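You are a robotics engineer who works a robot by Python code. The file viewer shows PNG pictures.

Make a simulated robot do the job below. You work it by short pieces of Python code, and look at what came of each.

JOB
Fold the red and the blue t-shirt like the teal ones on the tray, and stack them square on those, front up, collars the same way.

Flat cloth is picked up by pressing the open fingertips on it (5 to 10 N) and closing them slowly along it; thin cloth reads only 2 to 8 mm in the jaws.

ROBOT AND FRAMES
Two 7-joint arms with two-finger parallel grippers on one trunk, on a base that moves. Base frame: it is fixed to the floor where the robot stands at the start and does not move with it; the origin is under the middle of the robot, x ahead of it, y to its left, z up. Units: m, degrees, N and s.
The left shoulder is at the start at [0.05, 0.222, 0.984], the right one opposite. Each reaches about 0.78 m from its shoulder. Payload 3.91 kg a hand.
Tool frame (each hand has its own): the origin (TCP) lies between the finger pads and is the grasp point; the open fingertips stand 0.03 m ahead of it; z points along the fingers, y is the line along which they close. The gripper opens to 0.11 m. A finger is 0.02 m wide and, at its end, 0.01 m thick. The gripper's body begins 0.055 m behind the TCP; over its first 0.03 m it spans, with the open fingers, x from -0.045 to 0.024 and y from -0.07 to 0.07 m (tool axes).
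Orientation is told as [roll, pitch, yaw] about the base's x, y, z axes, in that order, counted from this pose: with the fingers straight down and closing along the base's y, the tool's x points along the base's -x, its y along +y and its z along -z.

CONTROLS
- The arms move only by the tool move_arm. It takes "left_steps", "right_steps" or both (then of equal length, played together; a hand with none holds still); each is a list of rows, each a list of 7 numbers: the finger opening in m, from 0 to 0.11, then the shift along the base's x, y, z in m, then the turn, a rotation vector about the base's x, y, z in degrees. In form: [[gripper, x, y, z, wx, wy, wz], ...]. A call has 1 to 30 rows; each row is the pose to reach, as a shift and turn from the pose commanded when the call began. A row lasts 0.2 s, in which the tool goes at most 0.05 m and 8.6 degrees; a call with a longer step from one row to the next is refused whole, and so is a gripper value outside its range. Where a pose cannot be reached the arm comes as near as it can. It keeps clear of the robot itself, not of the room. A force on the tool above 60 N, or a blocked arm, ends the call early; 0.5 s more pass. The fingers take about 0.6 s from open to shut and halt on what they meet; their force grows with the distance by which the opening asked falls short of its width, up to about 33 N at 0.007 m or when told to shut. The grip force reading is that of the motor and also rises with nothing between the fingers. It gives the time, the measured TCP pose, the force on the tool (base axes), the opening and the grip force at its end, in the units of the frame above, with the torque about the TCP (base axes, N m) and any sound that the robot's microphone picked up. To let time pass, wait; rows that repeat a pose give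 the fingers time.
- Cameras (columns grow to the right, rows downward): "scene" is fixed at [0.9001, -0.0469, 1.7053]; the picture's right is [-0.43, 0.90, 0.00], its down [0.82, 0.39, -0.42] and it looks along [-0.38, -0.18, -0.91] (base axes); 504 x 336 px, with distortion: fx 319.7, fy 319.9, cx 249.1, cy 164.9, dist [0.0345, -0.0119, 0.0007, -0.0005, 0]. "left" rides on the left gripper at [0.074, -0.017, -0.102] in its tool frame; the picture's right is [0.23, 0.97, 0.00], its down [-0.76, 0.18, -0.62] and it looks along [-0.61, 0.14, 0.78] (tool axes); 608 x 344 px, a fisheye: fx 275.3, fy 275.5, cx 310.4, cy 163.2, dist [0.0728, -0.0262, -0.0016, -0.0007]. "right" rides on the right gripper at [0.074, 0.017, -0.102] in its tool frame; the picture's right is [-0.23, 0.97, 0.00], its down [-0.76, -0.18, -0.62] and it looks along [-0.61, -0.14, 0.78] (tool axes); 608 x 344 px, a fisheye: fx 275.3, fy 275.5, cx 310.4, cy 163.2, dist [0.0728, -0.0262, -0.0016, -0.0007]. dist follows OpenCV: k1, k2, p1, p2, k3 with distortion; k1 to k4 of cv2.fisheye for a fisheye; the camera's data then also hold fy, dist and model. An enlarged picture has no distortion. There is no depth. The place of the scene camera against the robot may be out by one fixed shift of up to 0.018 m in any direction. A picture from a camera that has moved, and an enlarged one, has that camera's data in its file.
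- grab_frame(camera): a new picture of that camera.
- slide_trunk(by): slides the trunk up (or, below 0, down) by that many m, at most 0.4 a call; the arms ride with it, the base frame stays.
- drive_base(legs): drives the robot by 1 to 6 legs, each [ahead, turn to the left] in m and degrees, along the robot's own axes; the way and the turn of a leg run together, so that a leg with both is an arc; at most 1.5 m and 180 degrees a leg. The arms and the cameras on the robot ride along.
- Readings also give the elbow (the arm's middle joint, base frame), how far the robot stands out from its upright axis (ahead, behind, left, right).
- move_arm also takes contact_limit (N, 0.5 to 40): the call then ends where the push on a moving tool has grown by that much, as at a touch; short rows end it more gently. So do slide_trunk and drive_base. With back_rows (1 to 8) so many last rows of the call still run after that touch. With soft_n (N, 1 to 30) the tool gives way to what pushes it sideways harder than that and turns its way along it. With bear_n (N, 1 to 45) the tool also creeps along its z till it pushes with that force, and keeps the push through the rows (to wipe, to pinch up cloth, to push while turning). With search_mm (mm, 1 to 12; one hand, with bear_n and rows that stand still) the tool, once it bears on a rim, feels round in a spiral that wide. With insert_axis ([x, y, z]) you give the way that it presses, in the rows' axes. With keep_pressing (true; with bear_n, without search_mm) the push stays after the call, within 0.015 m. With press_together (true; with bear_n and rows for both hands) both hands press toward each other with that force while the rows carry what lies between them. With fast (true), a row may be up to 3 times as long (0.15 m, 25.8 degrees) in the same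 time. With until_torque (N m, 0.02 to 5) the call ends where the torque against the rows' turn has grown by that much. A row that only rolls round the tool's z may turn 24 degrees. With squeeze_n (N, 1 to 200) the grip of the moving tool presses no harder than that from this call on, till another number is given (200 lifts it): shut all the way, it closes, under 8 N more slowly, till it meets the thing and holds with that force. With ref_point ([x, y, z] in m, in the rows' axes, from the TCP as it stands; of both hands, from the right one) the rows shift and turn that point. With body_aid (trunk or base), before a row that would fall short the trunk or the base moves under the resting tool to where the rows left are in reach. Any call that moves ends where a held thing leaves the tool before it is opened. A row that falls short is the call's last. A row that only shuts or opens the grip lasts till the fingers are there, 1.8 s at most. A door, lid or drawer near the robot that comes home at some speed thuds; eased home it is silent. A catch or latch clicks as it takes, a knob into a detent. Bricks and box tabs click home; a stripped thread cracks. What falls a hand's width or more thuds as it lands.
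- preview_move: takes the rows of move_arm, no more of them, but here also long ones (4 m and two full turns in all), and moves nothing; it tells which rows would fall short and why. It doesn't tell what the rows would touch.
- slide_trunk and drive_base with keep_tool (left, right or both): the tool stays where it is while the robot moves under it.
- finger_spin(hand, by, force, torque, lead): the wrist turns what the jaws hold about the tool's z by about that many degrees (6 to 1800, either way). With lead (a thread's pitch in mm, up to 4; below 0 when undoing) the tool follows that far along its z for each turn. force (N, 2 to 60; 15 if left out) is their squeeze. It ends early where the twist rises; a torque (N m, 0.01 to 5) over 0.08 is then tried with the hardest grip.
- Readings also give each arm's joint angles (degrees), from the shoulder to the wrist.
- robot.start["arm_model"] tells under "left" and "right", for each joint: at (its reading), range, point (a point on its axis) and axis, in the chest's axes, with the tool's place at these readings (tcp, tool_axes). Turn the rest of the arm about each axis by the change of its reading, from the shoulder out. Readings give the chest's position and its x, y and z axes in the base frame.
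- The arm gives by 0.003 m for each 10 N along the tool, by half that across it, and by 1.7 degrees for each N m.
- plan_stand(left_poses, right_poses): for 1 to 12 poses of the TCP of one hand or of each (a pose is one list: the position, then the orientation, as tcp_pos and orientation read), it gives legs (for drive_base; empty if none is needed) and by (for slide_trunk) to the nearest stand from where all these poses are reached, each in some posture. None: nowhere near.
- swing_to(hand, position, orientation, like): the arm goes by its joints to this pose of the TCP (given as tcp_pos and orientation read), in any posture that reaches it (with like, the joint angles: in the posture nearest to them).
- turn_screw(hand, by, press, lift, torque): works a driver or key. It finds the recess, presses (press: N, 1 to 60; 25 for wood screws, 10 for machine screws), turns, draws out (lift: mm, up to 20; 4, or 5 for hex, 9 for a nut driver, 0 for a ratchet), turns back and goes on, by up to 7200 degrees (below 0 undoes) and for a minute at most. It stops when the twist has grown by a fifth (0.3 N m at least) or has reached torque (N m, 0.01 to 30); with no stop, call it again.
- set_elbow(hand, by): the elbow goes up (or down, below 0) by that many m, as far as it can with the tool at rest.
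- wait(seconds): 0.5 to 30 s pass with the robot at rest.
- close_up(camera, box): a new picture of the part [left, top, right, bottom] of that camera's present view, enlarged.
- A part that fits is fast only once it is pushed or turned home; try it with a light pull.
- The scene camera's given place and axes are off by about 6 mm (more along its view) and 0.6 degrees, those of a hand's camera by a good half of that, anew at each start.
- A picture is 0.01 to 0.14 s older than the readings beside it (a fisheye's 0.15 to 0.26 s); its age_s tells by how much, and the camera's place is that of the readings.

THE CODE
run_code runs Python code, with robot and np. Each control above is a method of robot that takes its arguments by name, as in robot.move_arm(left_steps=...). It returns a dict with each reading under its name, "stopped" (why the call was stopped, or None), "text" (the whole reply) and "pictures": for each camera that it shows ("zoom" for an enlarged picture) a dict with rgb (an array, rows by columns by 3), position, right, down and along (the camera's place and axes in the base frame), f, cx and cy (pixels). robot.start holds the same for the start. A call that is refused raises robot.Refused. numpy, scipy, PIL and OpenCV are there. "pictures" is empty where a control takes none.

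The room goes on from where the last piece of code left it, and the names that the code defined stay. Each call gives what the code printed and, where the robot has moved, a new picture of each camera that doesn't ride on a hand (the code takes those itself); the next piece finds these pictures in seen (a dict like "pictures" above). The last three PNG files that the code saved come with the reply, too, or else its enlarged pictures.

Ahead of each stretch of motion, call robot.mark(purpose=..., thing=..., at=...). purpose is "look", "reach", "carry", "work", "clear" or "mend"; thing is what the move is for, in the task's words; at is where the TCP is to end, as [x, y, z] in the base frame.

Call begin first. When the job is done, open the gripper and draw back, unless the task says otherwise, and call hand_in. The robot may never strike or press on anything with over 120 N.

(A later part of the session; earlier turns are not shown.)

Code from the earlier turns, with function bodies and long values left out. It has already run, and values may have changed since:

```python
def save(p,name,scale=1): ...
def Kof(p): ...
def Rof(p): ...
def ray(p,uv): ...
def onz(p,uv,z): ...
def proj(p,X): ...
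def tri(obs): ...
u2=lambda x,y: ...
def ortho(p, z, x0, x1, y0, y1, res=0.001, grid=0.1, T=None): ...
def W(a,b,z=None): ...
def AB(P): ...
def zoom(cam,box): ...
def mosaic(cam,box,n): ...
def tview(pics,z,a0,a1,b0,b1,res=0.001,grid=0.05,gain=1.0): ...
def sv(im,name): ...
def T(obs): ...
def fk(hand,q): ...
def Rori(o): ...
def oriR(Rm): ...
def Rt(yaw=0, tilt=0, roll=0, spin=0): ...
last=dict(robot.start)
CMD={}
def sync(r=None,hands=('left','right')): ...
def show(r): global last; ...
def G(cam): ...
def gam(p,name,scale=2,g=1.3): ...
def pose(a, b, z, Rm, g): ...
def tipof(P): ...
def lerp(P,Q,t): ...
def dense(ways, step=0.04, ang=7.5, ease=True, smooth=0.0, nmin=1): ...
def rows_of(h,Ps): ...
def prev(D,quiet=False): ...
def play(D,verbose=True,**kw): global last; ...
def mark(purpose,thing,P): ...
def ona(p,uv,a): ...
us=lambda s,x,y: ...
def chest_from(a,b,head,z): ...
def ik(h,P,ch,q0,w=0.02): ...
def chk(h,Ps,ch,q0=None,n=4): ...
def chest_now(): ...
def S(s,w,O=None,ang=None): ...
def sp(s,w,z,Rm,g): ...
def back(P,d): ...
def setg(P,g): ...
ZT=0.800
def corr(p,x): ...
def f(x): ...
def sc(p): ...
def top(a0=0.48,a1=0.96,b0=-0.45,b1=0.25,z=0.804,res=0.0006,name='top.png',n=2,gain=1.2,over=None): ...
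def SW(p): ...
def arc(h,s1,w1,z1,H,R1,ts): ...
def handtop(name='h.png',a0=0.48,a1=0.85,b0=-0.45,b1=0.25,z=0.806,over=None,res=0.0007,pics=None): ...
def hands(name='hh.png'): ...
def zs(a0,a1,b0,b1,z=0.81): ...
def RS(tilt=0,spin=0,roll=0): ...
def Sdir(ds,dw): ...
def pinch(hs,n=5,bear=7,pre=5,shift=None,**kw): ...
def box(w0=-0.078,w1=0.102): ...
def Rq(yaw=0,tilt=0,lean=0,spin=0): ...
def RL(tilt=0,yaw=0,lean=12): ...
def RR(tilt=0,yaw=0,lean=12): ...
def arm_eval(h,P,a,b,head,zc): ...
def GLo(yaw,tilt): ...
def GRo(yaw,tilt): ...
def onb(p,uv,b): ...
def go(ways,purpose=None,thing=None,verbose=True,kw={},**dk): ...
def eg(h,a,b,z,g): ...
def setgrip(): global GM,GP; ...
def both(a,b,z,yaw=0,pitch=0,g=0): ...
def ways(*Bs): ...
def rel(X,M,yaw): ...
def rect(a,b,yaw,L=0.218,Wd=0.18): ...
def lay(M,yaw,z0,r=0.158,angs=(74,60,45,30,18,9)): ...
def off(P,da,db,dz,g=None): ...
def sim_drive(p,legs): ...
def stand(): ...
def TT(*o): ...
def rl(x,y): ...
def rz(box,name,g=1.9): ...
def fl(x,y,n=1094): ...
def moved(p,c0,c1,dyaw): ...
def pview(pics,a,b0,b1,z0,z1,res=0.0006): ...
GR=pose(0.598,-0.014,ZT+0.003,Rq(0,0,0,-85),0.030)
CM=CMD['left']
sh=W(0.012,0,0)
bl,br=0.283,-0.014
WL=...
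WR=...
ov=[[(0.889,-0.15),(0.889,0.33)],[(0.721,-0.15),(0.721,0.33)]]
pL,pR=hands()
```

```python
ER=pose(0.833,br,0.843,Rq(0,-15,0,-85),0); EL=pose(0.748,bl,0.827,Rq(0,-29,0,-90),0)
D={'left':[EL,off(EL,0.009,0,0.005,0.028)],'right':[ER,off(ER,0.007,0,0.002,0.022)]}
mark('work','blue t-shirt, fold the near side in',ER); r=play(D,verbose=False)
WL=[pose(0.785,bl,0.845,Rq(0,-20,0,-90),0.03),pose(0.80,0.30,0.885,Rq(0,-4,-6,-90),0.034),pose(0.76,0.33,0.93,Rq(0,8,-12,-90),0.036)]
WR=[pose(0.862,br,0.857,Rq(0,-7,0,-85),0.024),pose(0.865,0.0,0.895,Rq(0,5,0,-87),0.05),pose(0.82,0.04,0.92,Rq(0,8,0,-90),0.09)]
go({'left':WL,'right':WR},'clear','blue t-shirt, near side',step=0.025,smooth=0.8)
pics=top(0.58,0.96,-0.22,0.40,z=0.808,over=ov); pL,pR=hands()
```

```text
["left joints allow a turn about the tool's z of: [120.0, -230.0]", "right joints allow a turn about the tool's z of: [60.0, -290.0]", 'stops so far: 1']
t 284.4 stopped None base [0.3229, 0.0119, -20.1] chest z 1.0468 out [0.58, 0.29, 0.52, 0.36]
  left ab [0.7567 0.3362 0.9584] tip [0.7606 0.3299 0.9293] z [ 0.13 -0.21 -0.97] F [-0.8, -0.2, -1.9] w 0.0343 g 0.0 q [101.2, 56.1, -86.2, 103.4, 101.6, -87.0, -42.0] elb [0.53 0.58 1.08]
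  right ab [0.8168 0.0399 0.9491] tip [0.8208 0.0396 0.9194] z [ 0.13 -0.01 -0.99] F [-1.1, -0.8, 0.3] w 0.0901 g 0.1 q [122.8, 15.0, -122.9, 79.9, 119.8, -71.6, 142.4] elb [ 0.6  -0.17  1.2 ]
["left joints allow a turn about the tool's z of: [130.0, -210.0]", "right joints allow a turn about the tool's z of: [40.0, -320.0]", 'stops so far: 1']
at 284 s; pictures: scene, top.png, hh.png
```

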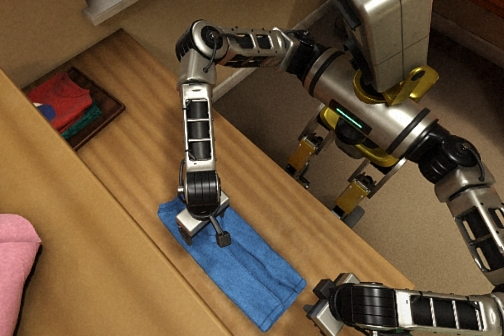

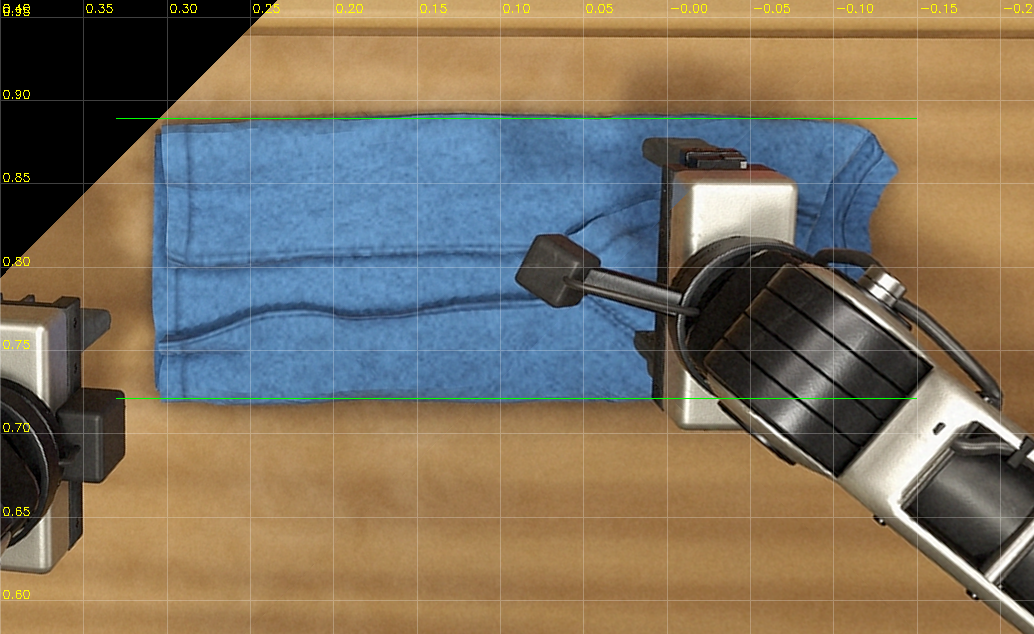

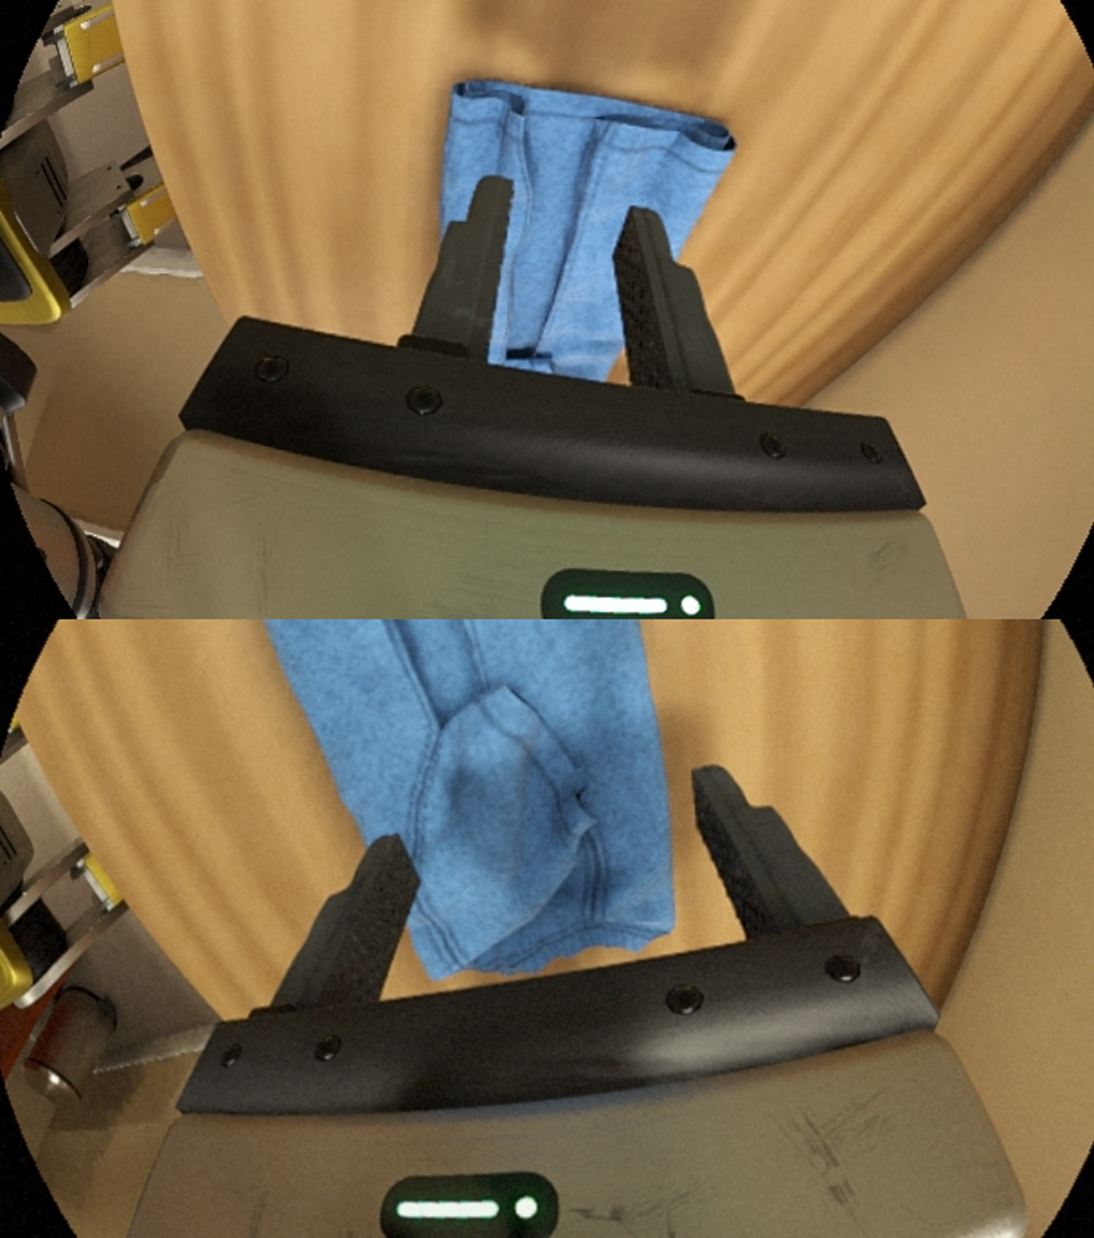

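```python
PRs=pose(0.804,0.085,ZT+0.014,Rq(0,0,0,-90),0.11)
go({'right':[back(PRs,0.04),PRs]},'reach','blue t-shirt, middle of the strip',step=0.03,smooth=0.6,verbose=False)
r=play({'right':[CMD['right']]*4},bear_n=5,keep_pressing=True)
sync(r,['right']); CMD['right']=(CMD['right'][0]-np.array([0,0,0.0014]),CMD['right'][1],0.11)
z0=tipof(CMD['right'])[2]
E=pose(0.745,0.112,z0,Rq(0,0,0,-15),0.11)
D=dense({'right':[pose(0.785,0.097,z0,Rq(0,0,0,-52),0.11),E]},ang=6); p=prev(D)
if 'every row' in p['text'] and z0<0.81:
    mark('work','blue t-shirt, turn the strip hem toward me',pose(0.715,0.119,z0,Rq(0,0,0,3),0.11))
    r=play(D,bear_n=4,keep_pressing=True)
    pics=top(0.46,0.96,-0.15,0.40,z=0.808); pL,pR=hands()
```

```text
["right joints allow a turn about the tool's z of: [30.0, -320.0]", 'stops so far: 1']
t 287.2 stopped None base [0.3229, 0.012, -20.1] chest z 1.0466 out [0.58, 0.29, 0.52, 0.31]
  left ab [0.7566 0.3363 0.9584] tip [0.7604 0.33   0.9293] z [ 0.13 -0.21 -0.97] F [-0.8, -0.5, -1.9] w 0.0343 g 0.0 q [101.2, 56.0, -86.2, 103.3, 101.7, -87.1, -42.1] elb [0.53 0.58 1.08]
  right ab [0.805  0.085  0.8368] tip [0.8049 0.0849 0.8068] z [-0.   -0.01 -1.  ] F [-1.1, 0.4, 1.6] w 0.1088 g 0.0 q [108.7, 6.2, -124.8, 72.8, 119.7, -67.1, 144.2] elb [ 0.63 -0.12  1.13]
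["right joints allow a turn about the tool's z of: [40.0, -320.0]", 'stops so far: 1']
14 rows: every row is in reach
t 290.6 stopped None base [0.3229, 0.012, -20.1] chest z 1.0466 out [0.5, 0.29, 0.52, 0.32]
  left ab [0.7565 0.3362 0.9585] tip [0.7604 0.3299 0.9294] z [ 0.13 -0.21 -0.97] F [-0.8, -0.5, -1.9] w 0.0343 g 0.0 q [101.2, 56.0, -86.2, 103.3, 101.7, -87.1, -42.1] elb [0.53 0.58 1.08]
  right ab [0.7447 0.1119 0.8347] tip [0.7448 0.112  0.8047] z [ 0.  0. -1.] F [1.4, -2.3, 2.7] w 0.1088 g 0.1 q [105.3, 10.0, -114.1, 87.3, 107.0, -70.0, 85.6] elb [ 0.64 -0.14  1.12]
["right joints allow a turn about the tool's z of: [90.0, -260.0]", 'stops so far: 1']
at 291 s; pictures: scene, top.png, hh.png
```

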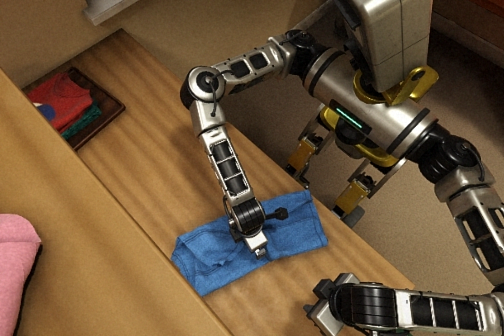

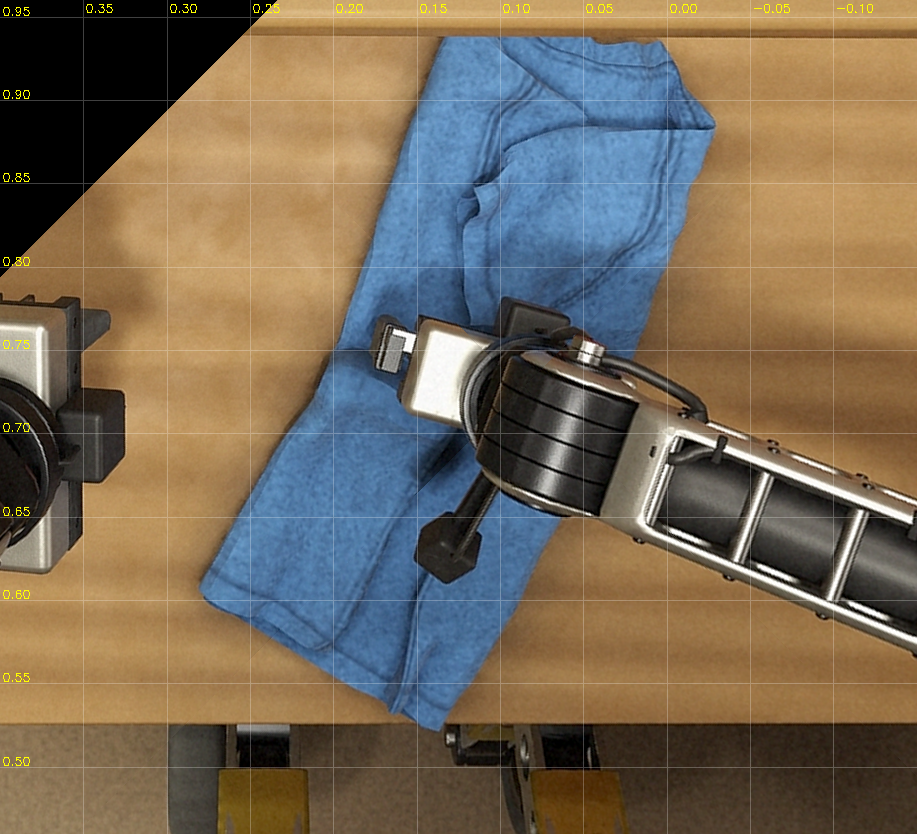

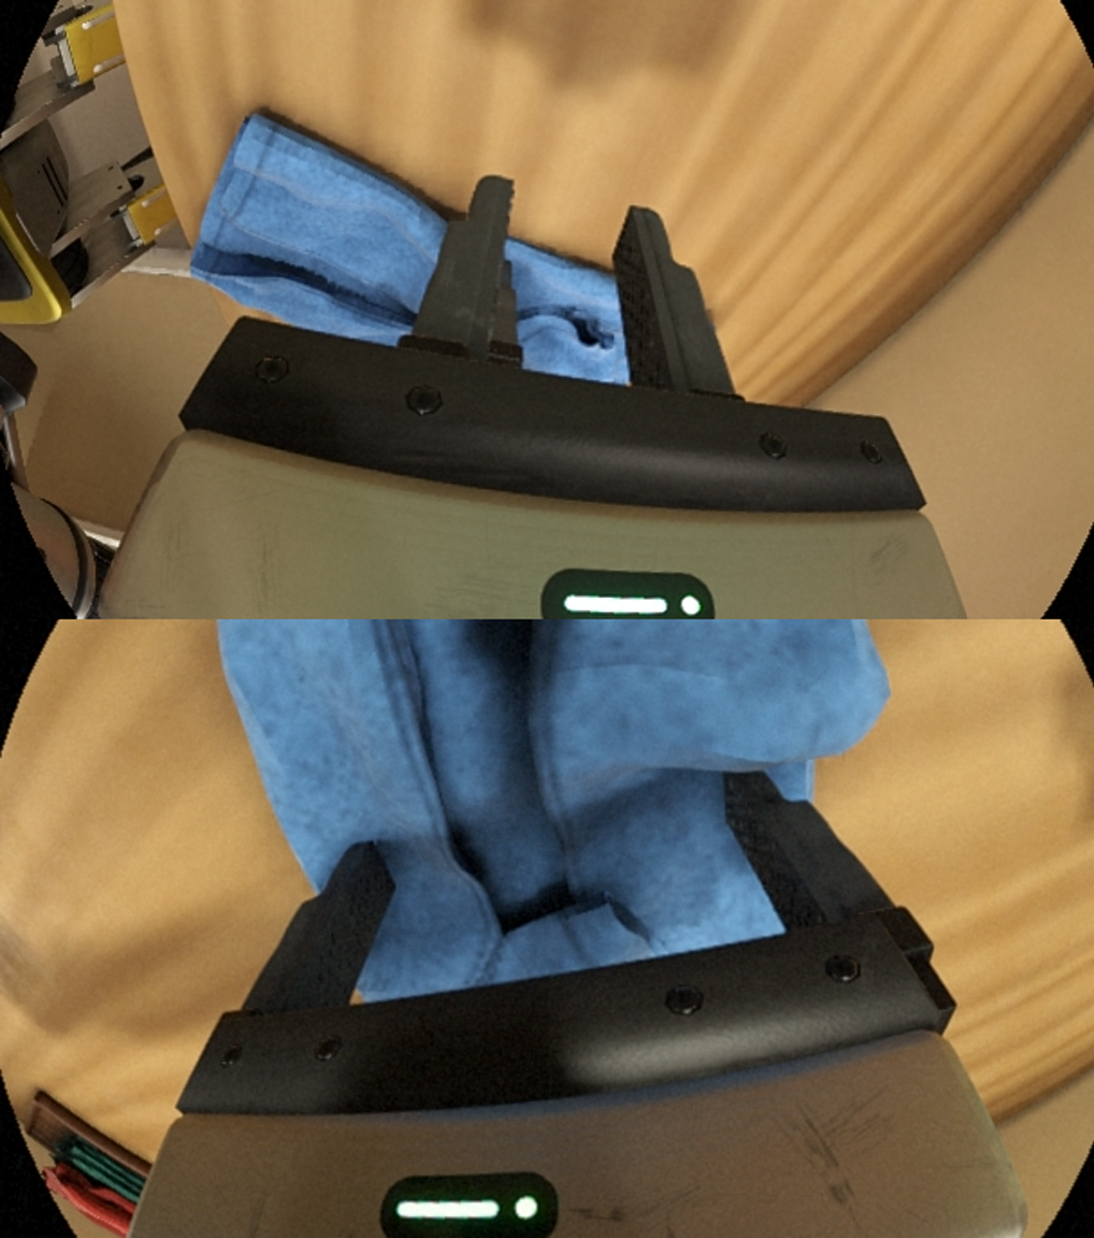

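```python
RLp=Rq(25,0,-35,-90)
PL=pose(0.611,0.183,ZT+0.016,RLp,0.008)
go({'left':[pose(0.63,0.235,0.875,Rq(20,2,-32,-90),0.012),back(PL,0.02),PL]},'mend','blue t-shirt, straighten the hem half',step=0.03,smooth=0.6,verbose=False)
r=play({'left':[CMD['left']]*4},bear_n=4,keep_pressing=True)
pics=top(0.46,0.96,-0.15,0.40,z=0.808); pL,pR=hands()
```

```text
NOT RUN: left hand would fall short: row 8, 9 (row 8: joint 4 at its end (1 is at the shoulder); short by 0.006 m and 1.0 degrees; another posture of the arm reaches the last pose; with body_aid the robot looks for a place from which the rows are in reach)
Traceback (most recent call last):
  File "code121", line 3, in <module>
    go({'left':[pose(0.63,0.235,0.875,Rq(20,2,-32,-90),0.012),back(PL,0.02),PL]},'mend','blue t-shirt, straighten the hem half',step=0.03,smooth=0.6,verbose=False)
    ~~^^^^^^^^^^^^^^^^^^^^^^^^^^^^^^^^^^^^^^^^^^^^^^^^^^^^^^^^^^^^^^^^^^^^^^^^^^^^^^^^^^^^^^^^^^^^^^^^^^^^^^^^^^^^^^^^^^^^^^^^^^^^^^^^^^^^^^^^^^^^^^^^^^^^^^^^^^^^^
  File "code55", line 7, in go
    print('NOT RUN:',p['text']); raise SystemExit
                                 ^^^^^^^^^^^^^^^^
SystemExit
at 291 s; pictures: scene
```

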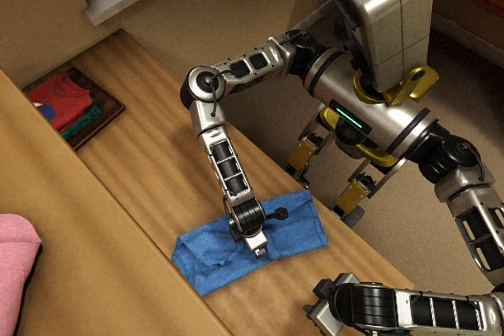

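```python
sync(last,['right']); CMD['right']=(CMD['right'][0]-np.array([0,0,0.0012]),CMD['right'][1],0.11); z0=tipof(CMD['right'])[2]
def trial(tilt):
    PL=pose(0.611,0.1815,ZT+0.018,Rq(-30,tilt,0,0),0.10)
    A=dense({'left':[pose(0.63,0.25,0.89,Rq(-15,tilt,-5,-30),0.08),back(PL,0.03),PL]},step=0.03,smooth=0.6)
    ML=[pose(0.582,0.152,0.808,Rq(-14,tilt,0,0),0.10),pose(0.556,0.119,0.808,Rq(0,tilt,0,0),0.10)]
    MR=[pose(0.738,0.116,z0,Rq(0,0,0,-6),0.11),pose(0.722,0.119,z0,Rq(0,0,0,1.5),0.11)]
    D={'left':A['left']+ML,'right':[CMD['right']]*len(A['left'])+MR}
    print(tilt,prev(D,True)['text']); return PL,A,ML,MR
for t in (10,16,22): trial(t)
```

```text
10 every row is in reach
16 every row is in reach
22 left hand would fall short: row 7, 8, 9, 10 (row 7: joint 4 at its end (1 is at the shoulder); short by 0.004 m and 1.0 degrees; another posture of the arm reaches the last pose; with body_aid the robot looks for a place from which the rows are in reach)
at 291 s; pictures: scene
```

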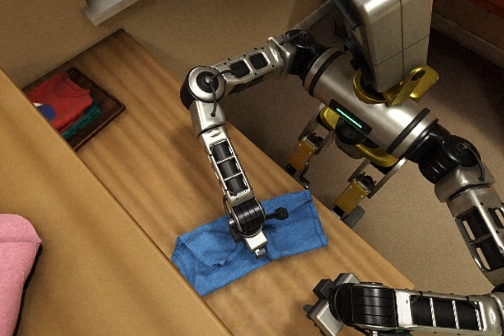

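```python
PL,A,ML,MR=trial(16)
mark('mend','blue t-shirt, straighten the hem half',PL); r=play(A,verbose=False)
r=play({'left':[CMD['left']]*5},bear_n=5,keep_pressing=True)
zl0=tipof((np.array(r['left_tcp_pos']),Rori(r['left_orientation']),0))[2]
pics=top(0.46,0.96,-0.15,0.40,z=0.808); pL,pR=hands()
```

```text
16 every row is in reach
["left joints allow a turn about the tool's z of: [250.0, -100.0]", 'stops so far: 1']
t 294.6 stopped None base [0.3229, 0.012, -20.1] chest z 1.0466 out [0.49, 0.29, 0.44, 0.32]
  left ab [0.6057 0.1847 0.8387] tip [0.6128 0.1804 0.8099] z [ 0.24 -0.14 -0.96] F [0.1, -1.0, 0.3] w 0.1002 g 0.0 q [91.7, 35.4, -98.0, 138.0, 70.2, -79.6, 75.1] elb [0.61 0.5  1.05]
  right ab [0.7447 0.1121 0.8345] tip [0.7448 0.1121 0.8045] z [ 0. -0. -1.] F [1.9, -2.1, 3.9] w 0.1088 g 0.0 q [105.3, 9.9, -114.1, 87.2, 107.0, -70.1, 85.7] elb [ 0.64 -0.14  1.12]
["left joints allow a turn about the tool's z of: [260.0, -100.0]", 'stops so far: 1']
at 295 s; pictures: scene, top.png, hh.png
```

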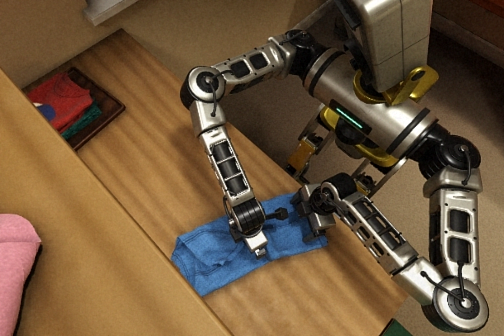

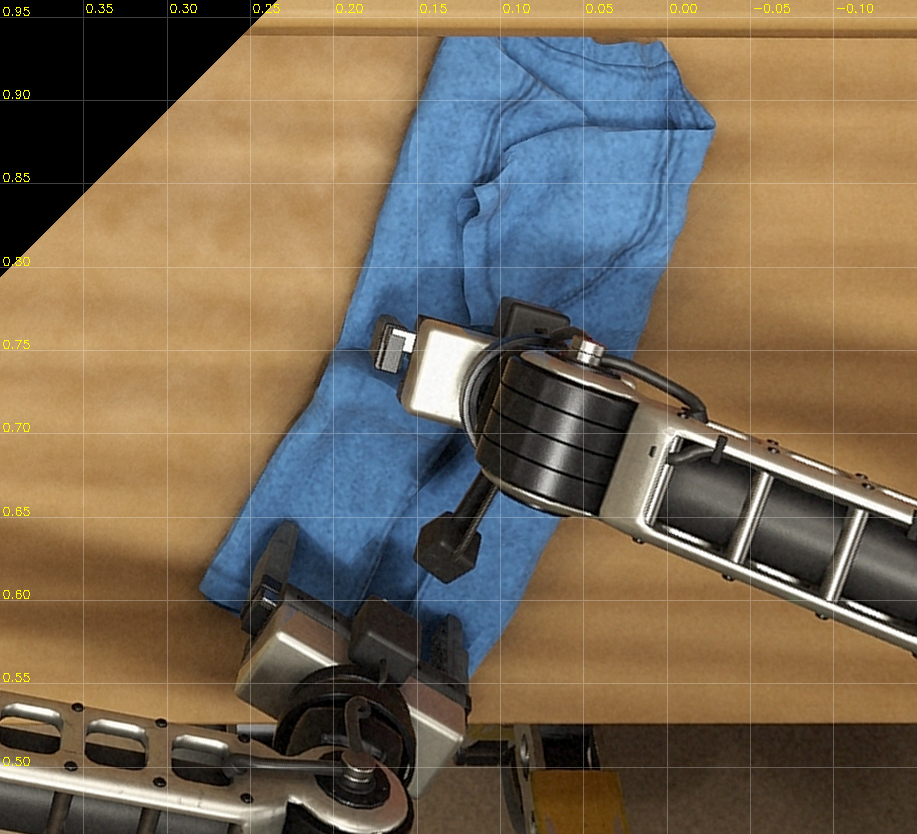

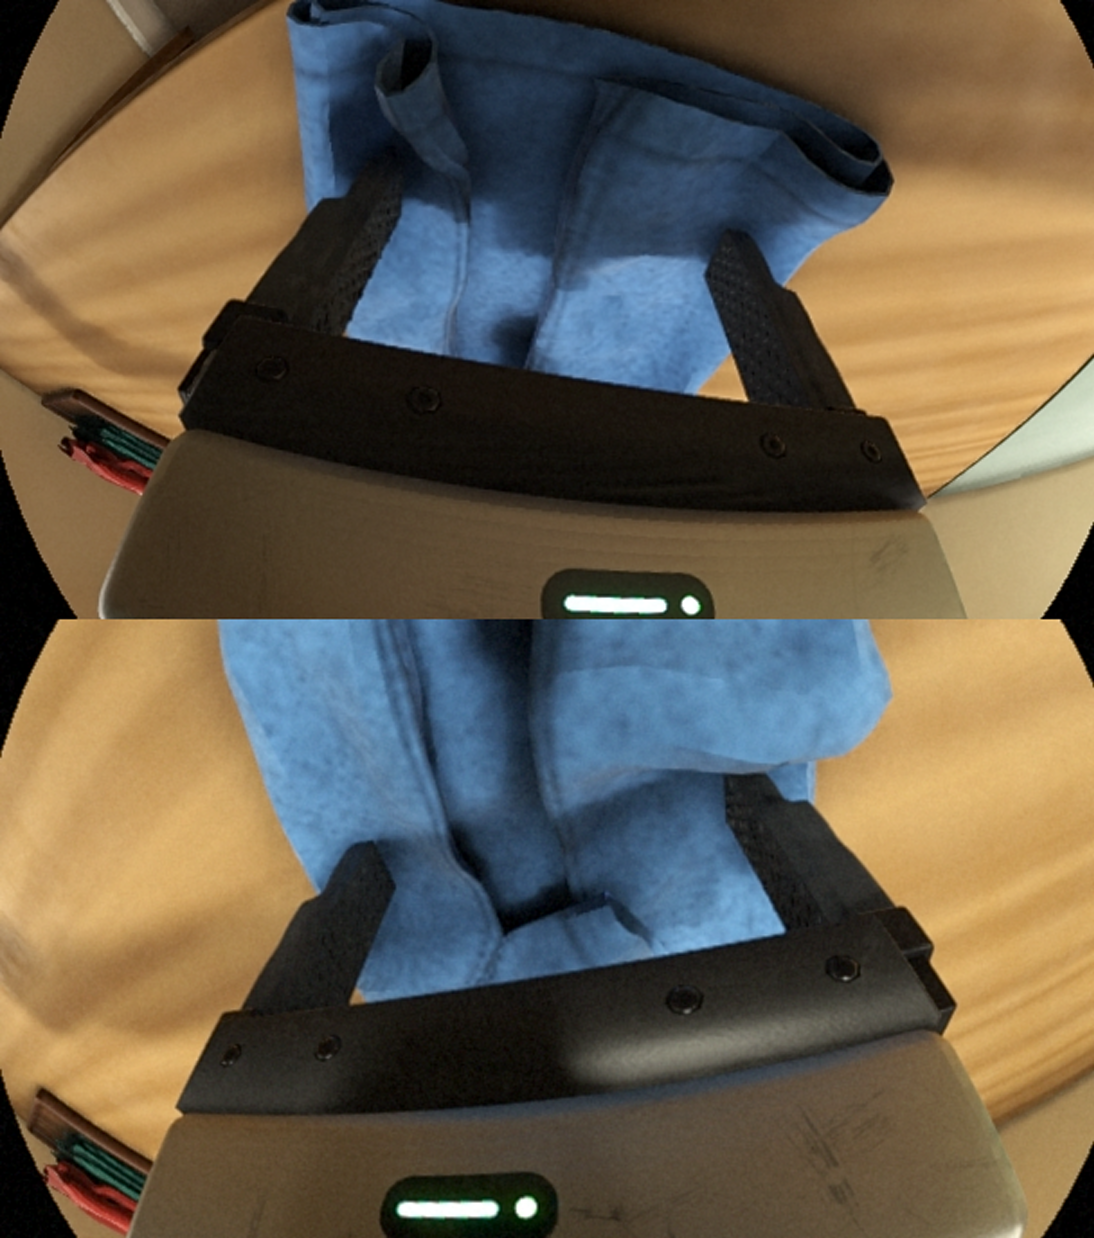

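```python
sync(last,['left','right'])
CMD['left']=(CMD['left'][0]+0.0015*CMD['left'][1][:,2],CMD['left'][1],0.10); CMD['right']=(CMD['right'][0]-np.array([0,0,0.0012]),CMD['right'][1],0.11)
zl0=tipof(CMD['left'])[2]; z0=tipof(CMD['right'])[2]
ML=[pose(0.583,0.152,zl0,Rq(-14,16,0,0),0.10),pose(0.555,0.119,zl0,Rq(0,16,0,0),0.10)]
MR=[pose(0.738,0.116,z0,Rq(0,0,0,-6),0.11),pose(0.719,0.119,z0,Rq(0,0,0,1.5),0.11)]
D=dense({'left':ML,'right':MR},step=0.012,ang=4); p=prev(D)
if 'every row' in p['text']:
    mark('work','blue t-shirt, turn the strip hem toward me',MR[-1])
    r=play(D,bear_n=4,keep_pressing=True)
    pics=top(0.46,0.96,-0.15,0.40,z=0.808,over=[[(0.49,0.034),(0.95,0.034)],[(0.49,0.204),(0.95,0.204)]]); pL,pR=hands()
```

```text
9 rows: every row is in reach
t 297.1 stopped None base [0.3229, 0.012, -20.1] chest z 1.0466 out [0.46, 0.29, 0.31, 0.32]
  left ab [0.5492 0.1184 0.8351] tip [0.5577 0.1184 0.8064] z [ 0.29 -0.   -0.96] F [2.1, 1.1, 8.9] w 0.1002 g 0.0 q [87.1, 8.5, -95.3, 133.9, 70.5, -97.7, 125.3] elb [0.65 0.36 1.03]
  right ab [0.7192 0.1186 0.8348] tip [0.7192 0.1187 0.8048] z [-0.  0. -1.] F [2.2, -0.6, 2.4] w 0.1088 g 0.0 q [104.9, 10.8, -112.2, 92.8, 104.6, -70.3, 75.0] elb [ 0.64 -0.14  1.12]
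["left joints allow a turn about the tool's z of: [300.0, -50.0]", "right joints allow a turn about the tool's z of: [100.0, -240.0]", 'stops so far: 1']
at 297 s; pictures: scene, top.png, hh.png
```

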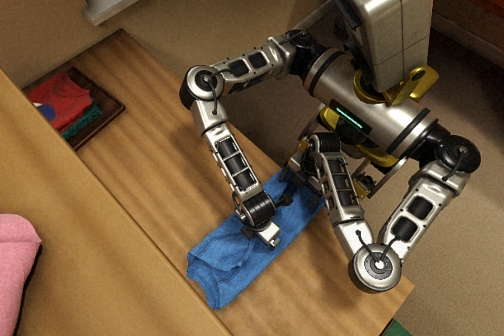

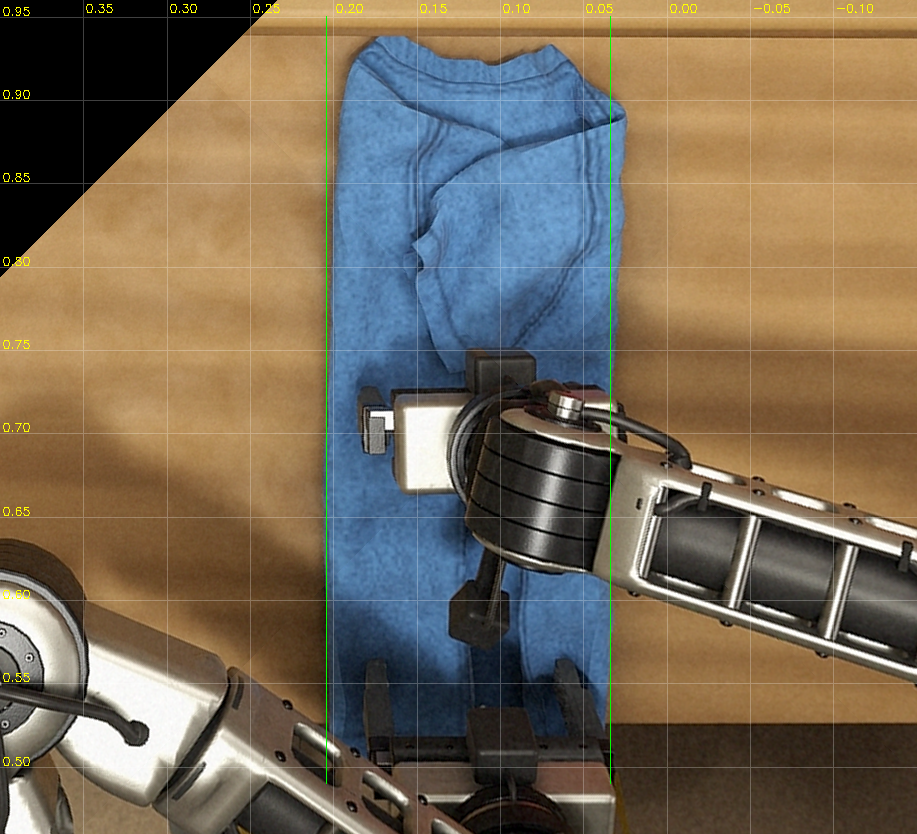

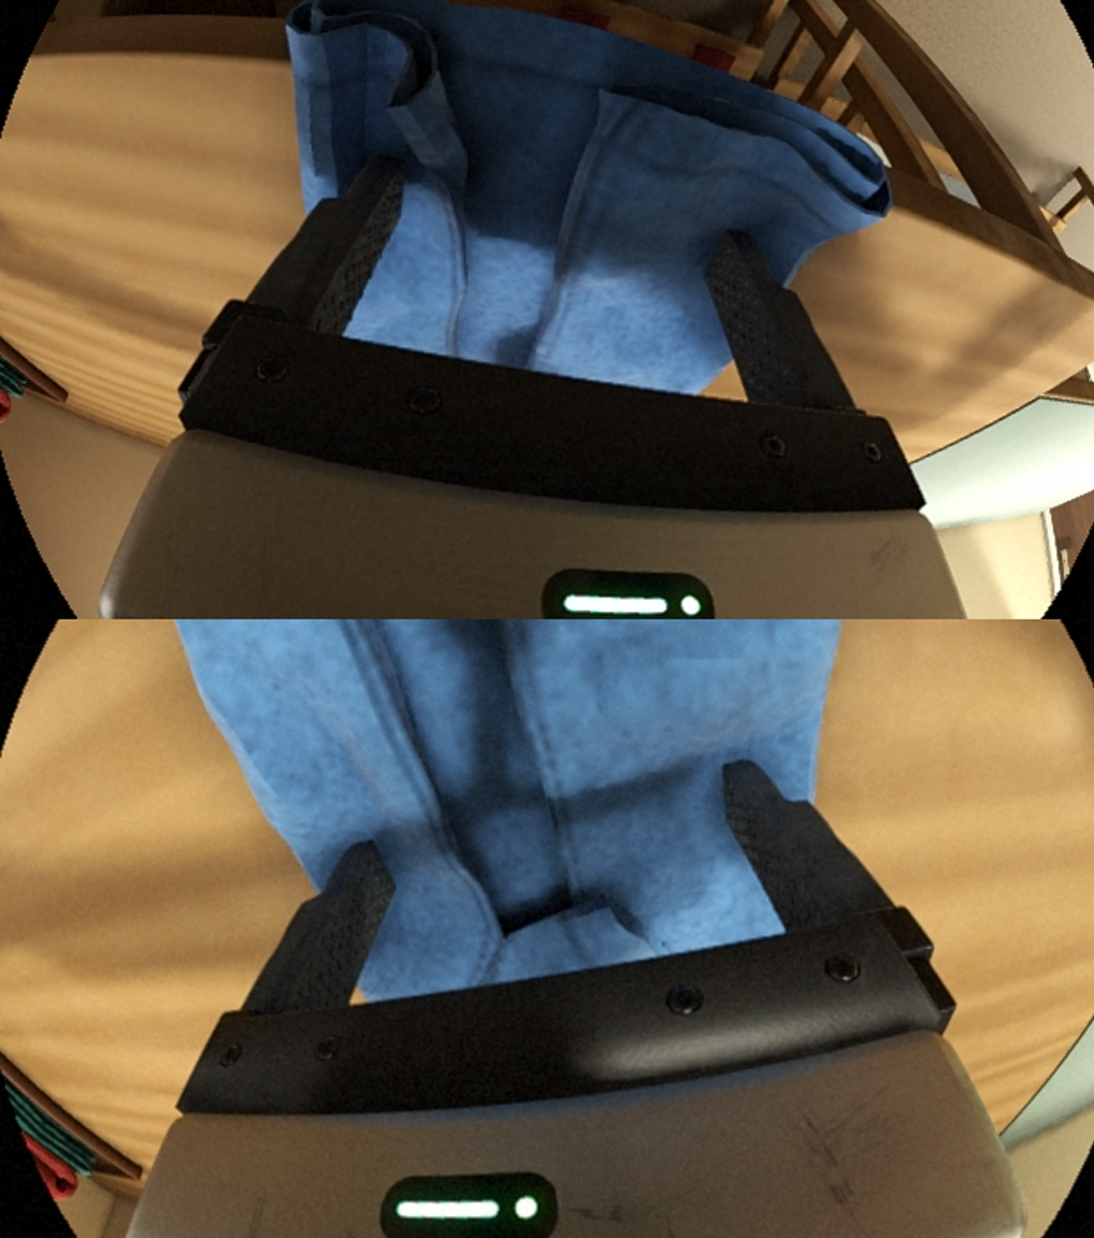

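```python
GL=pose(0.892,0.175,ZT+0.006,RL(),0.036); GR=pose(0.887,0.054,ZT+0.006,RR(),0.036)
WL=[pose(0.56,0.122,0.85,Rq(0,14,0,-3),0.10),pose(0.66,0.21,0.89,Rq(0,6,-6,-42),0.07),pose(0.80,0.205,0.88,Rq(0,2,-11,-80),0.04),back(GL,0.04),back(GL,0.014)]
WR=[pose(0.722,0.117,0.85,Rq(0,0,0,4),0.11),pose(0.80,0.05,0.88,Rq(0,0,6,46),0.07),pose(0.865,0.04,0.87,Rq(0,0,11,84),0.04),back(GR,0.04),back(GR,0.014)]
go({'left':WL,'right':WR},'reach','blue t-shirt, both shoulders',step=0.035,ang=8,smooth=0.7)
pics=top(0.46,0.96,-0.15,0.40,z=0.808,over=[[(0.49,0.034),(0.95,0.034)],[(0.49,0.204),(0.95,0.204)]]); pL,pR=hands()
z1=zs(0.48,0.62,0.02,0.22); gam(z1,'z1.png',2,1.4)
```

```text
t 301.2 stopped None base [0.3229, 0.012, -20.1] chest z 1.0472 out [0.65, 0.29, 0.32, 0.33]
  left ab [0.8945 0.1834 0.8438] tip [0.8944 0.1771 0.8145] z [-0.   -0.21 -0.98] F [-0.6, 0.6, -0.4] w 0.0363 g 0.1 q [84.3, 9.8, -79.9, 44.8, 89.6, -85.7, -55.6] elb [0.65 0.37 1.02]
  right ab [0.8868 0.045  0.8483] tip [0.8868 0.0512 0.8189] z [-0.    0.21 -0.98] F [-1.0, -0.7, 1.3] w 0.0367 g 0.0 q [91.5, 12.0, -96.9, 48.8, 105.2, -79.2, -54.5] elb [ 0.64 -0.15  1.05]
["left joints allow a turn about the tool's z of: [110.0, -220.0]", "right joints allow a turn about the tool's z of: [230.0, -110.0]", 'stops so far: 1']
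at 304 s; pictures: scene, top.png, hh.png, z1.png
```

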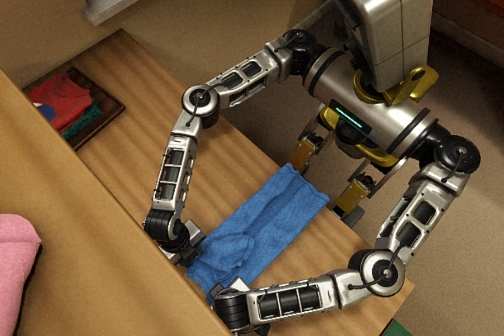

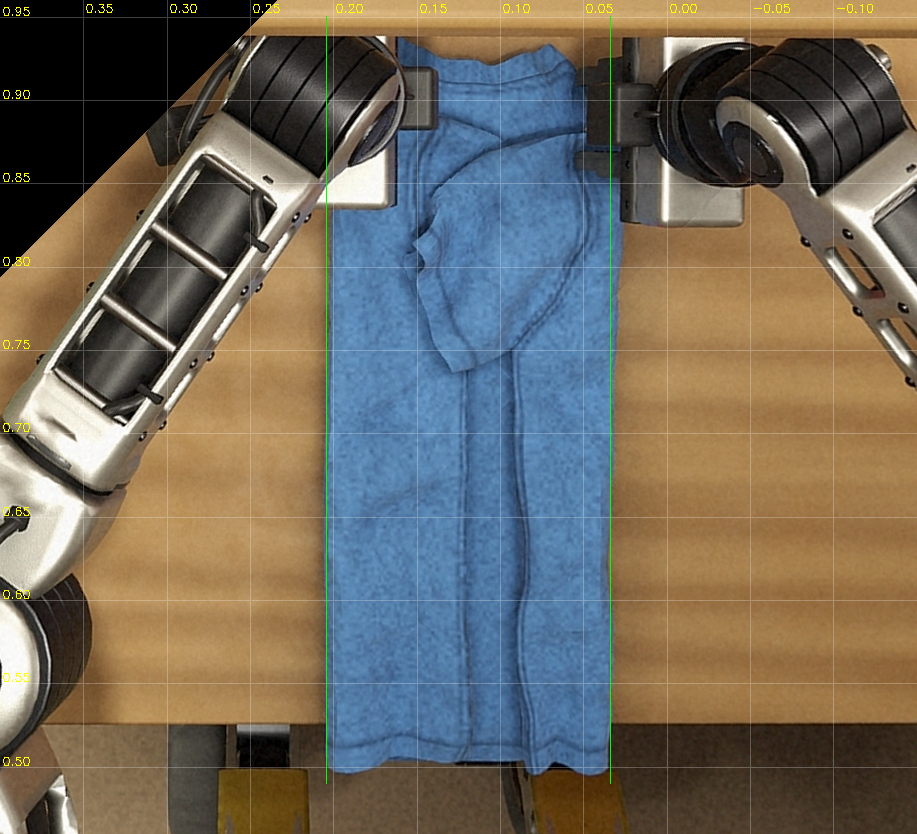

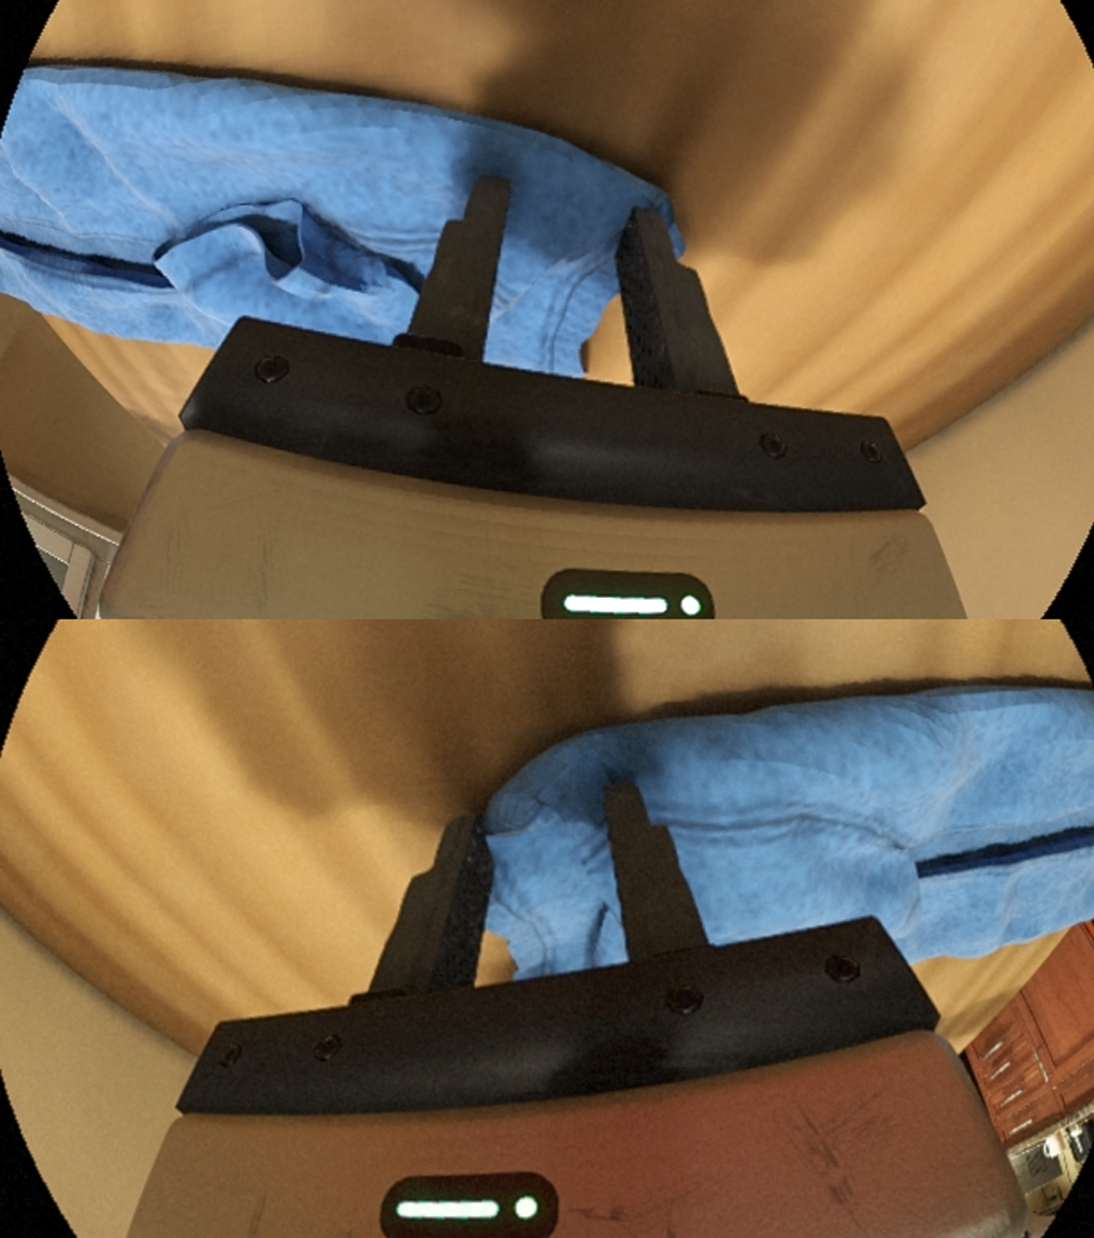

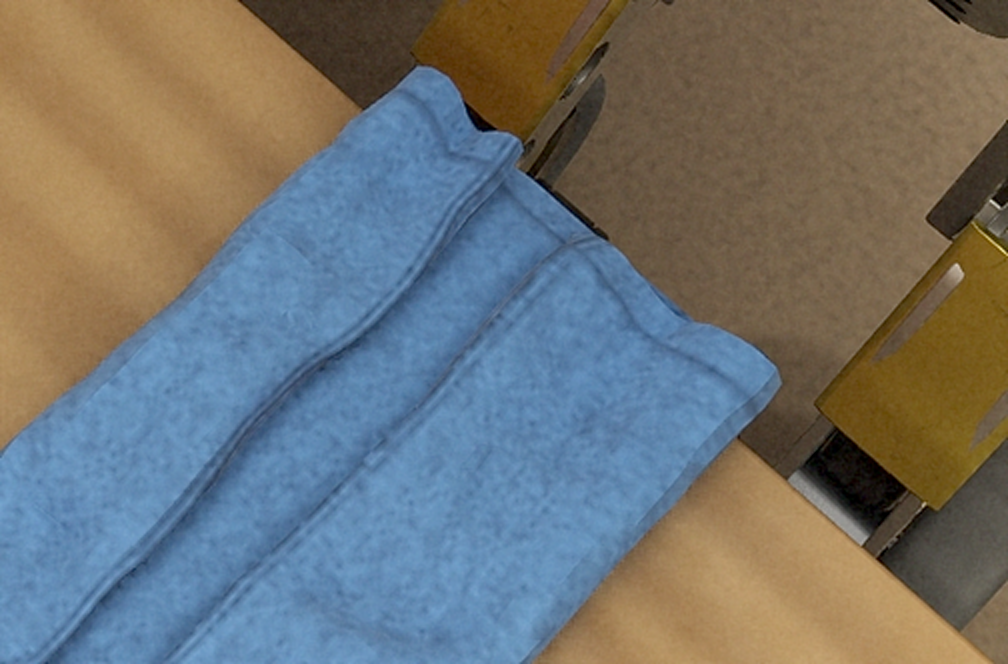

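```python
GL=pose(0.891,0.174,ZT+0.006,RL(),0.036); GR=pose(0.884,0.056,ZT+0.006,RR(),0.036)
go({'left':[back(GL,0.004)],'right':[back(GR,0.004)]},'reach','blue t-shirt, both shoulders',step=0.02,verbose=False)
sh=W(-0.015,0,0)
r=pinch(['left','right'],pre=5,bear=8,shift={'left':sh,'right':sh})
pL,pR=hands(); pics=top(0.46,0.96,-0.15,0.40,z=0.808)
```

```text
["left joints allow a turn about the tool's z of: [110.0, -220.0]", "right joints allow a turn about the tool's z of: [230.0, -110.0]", 'stops so far: 1']
t 309.3 stopped None base [0.3229, 0.0119, -20.1] chest z 1.0473 out [0.64, 0.29, 0.34, 0.35]
  left ab [0.8793 0.1791 0.8349] tip [0.8795 0.1728 0.8056] z [ 0.01 -0.21 -0.98] F [3.9, -1.5, 9.3] w 0.0074 g 5.6 q [82.5, 13.1, -79.8, 53.0, 88.2, -84.3, -50.9] elb [0.64 0.39 1.01]
  right ab [0.8696 0.0504 0.8352] tip [0.8698 0.0567 0.8059] z [ 0.01  0.21 -0.98] F [0.0, -0.9, 7.9] w 0.0066 g 5.5 q [90.4, 15.2, -96.9, 57.1, 103.1, -76.3, -49.9] elb [ 0.64 -0.16  1.05]
["left joints allow a turn about the tool's z of: [120.0, -220.0]", "right joints allow a turn about the tool's z of: [240.0, -120.0]", 'stops so far: 1']
at 309 s; pictures: scene, hh.png, top.png
```

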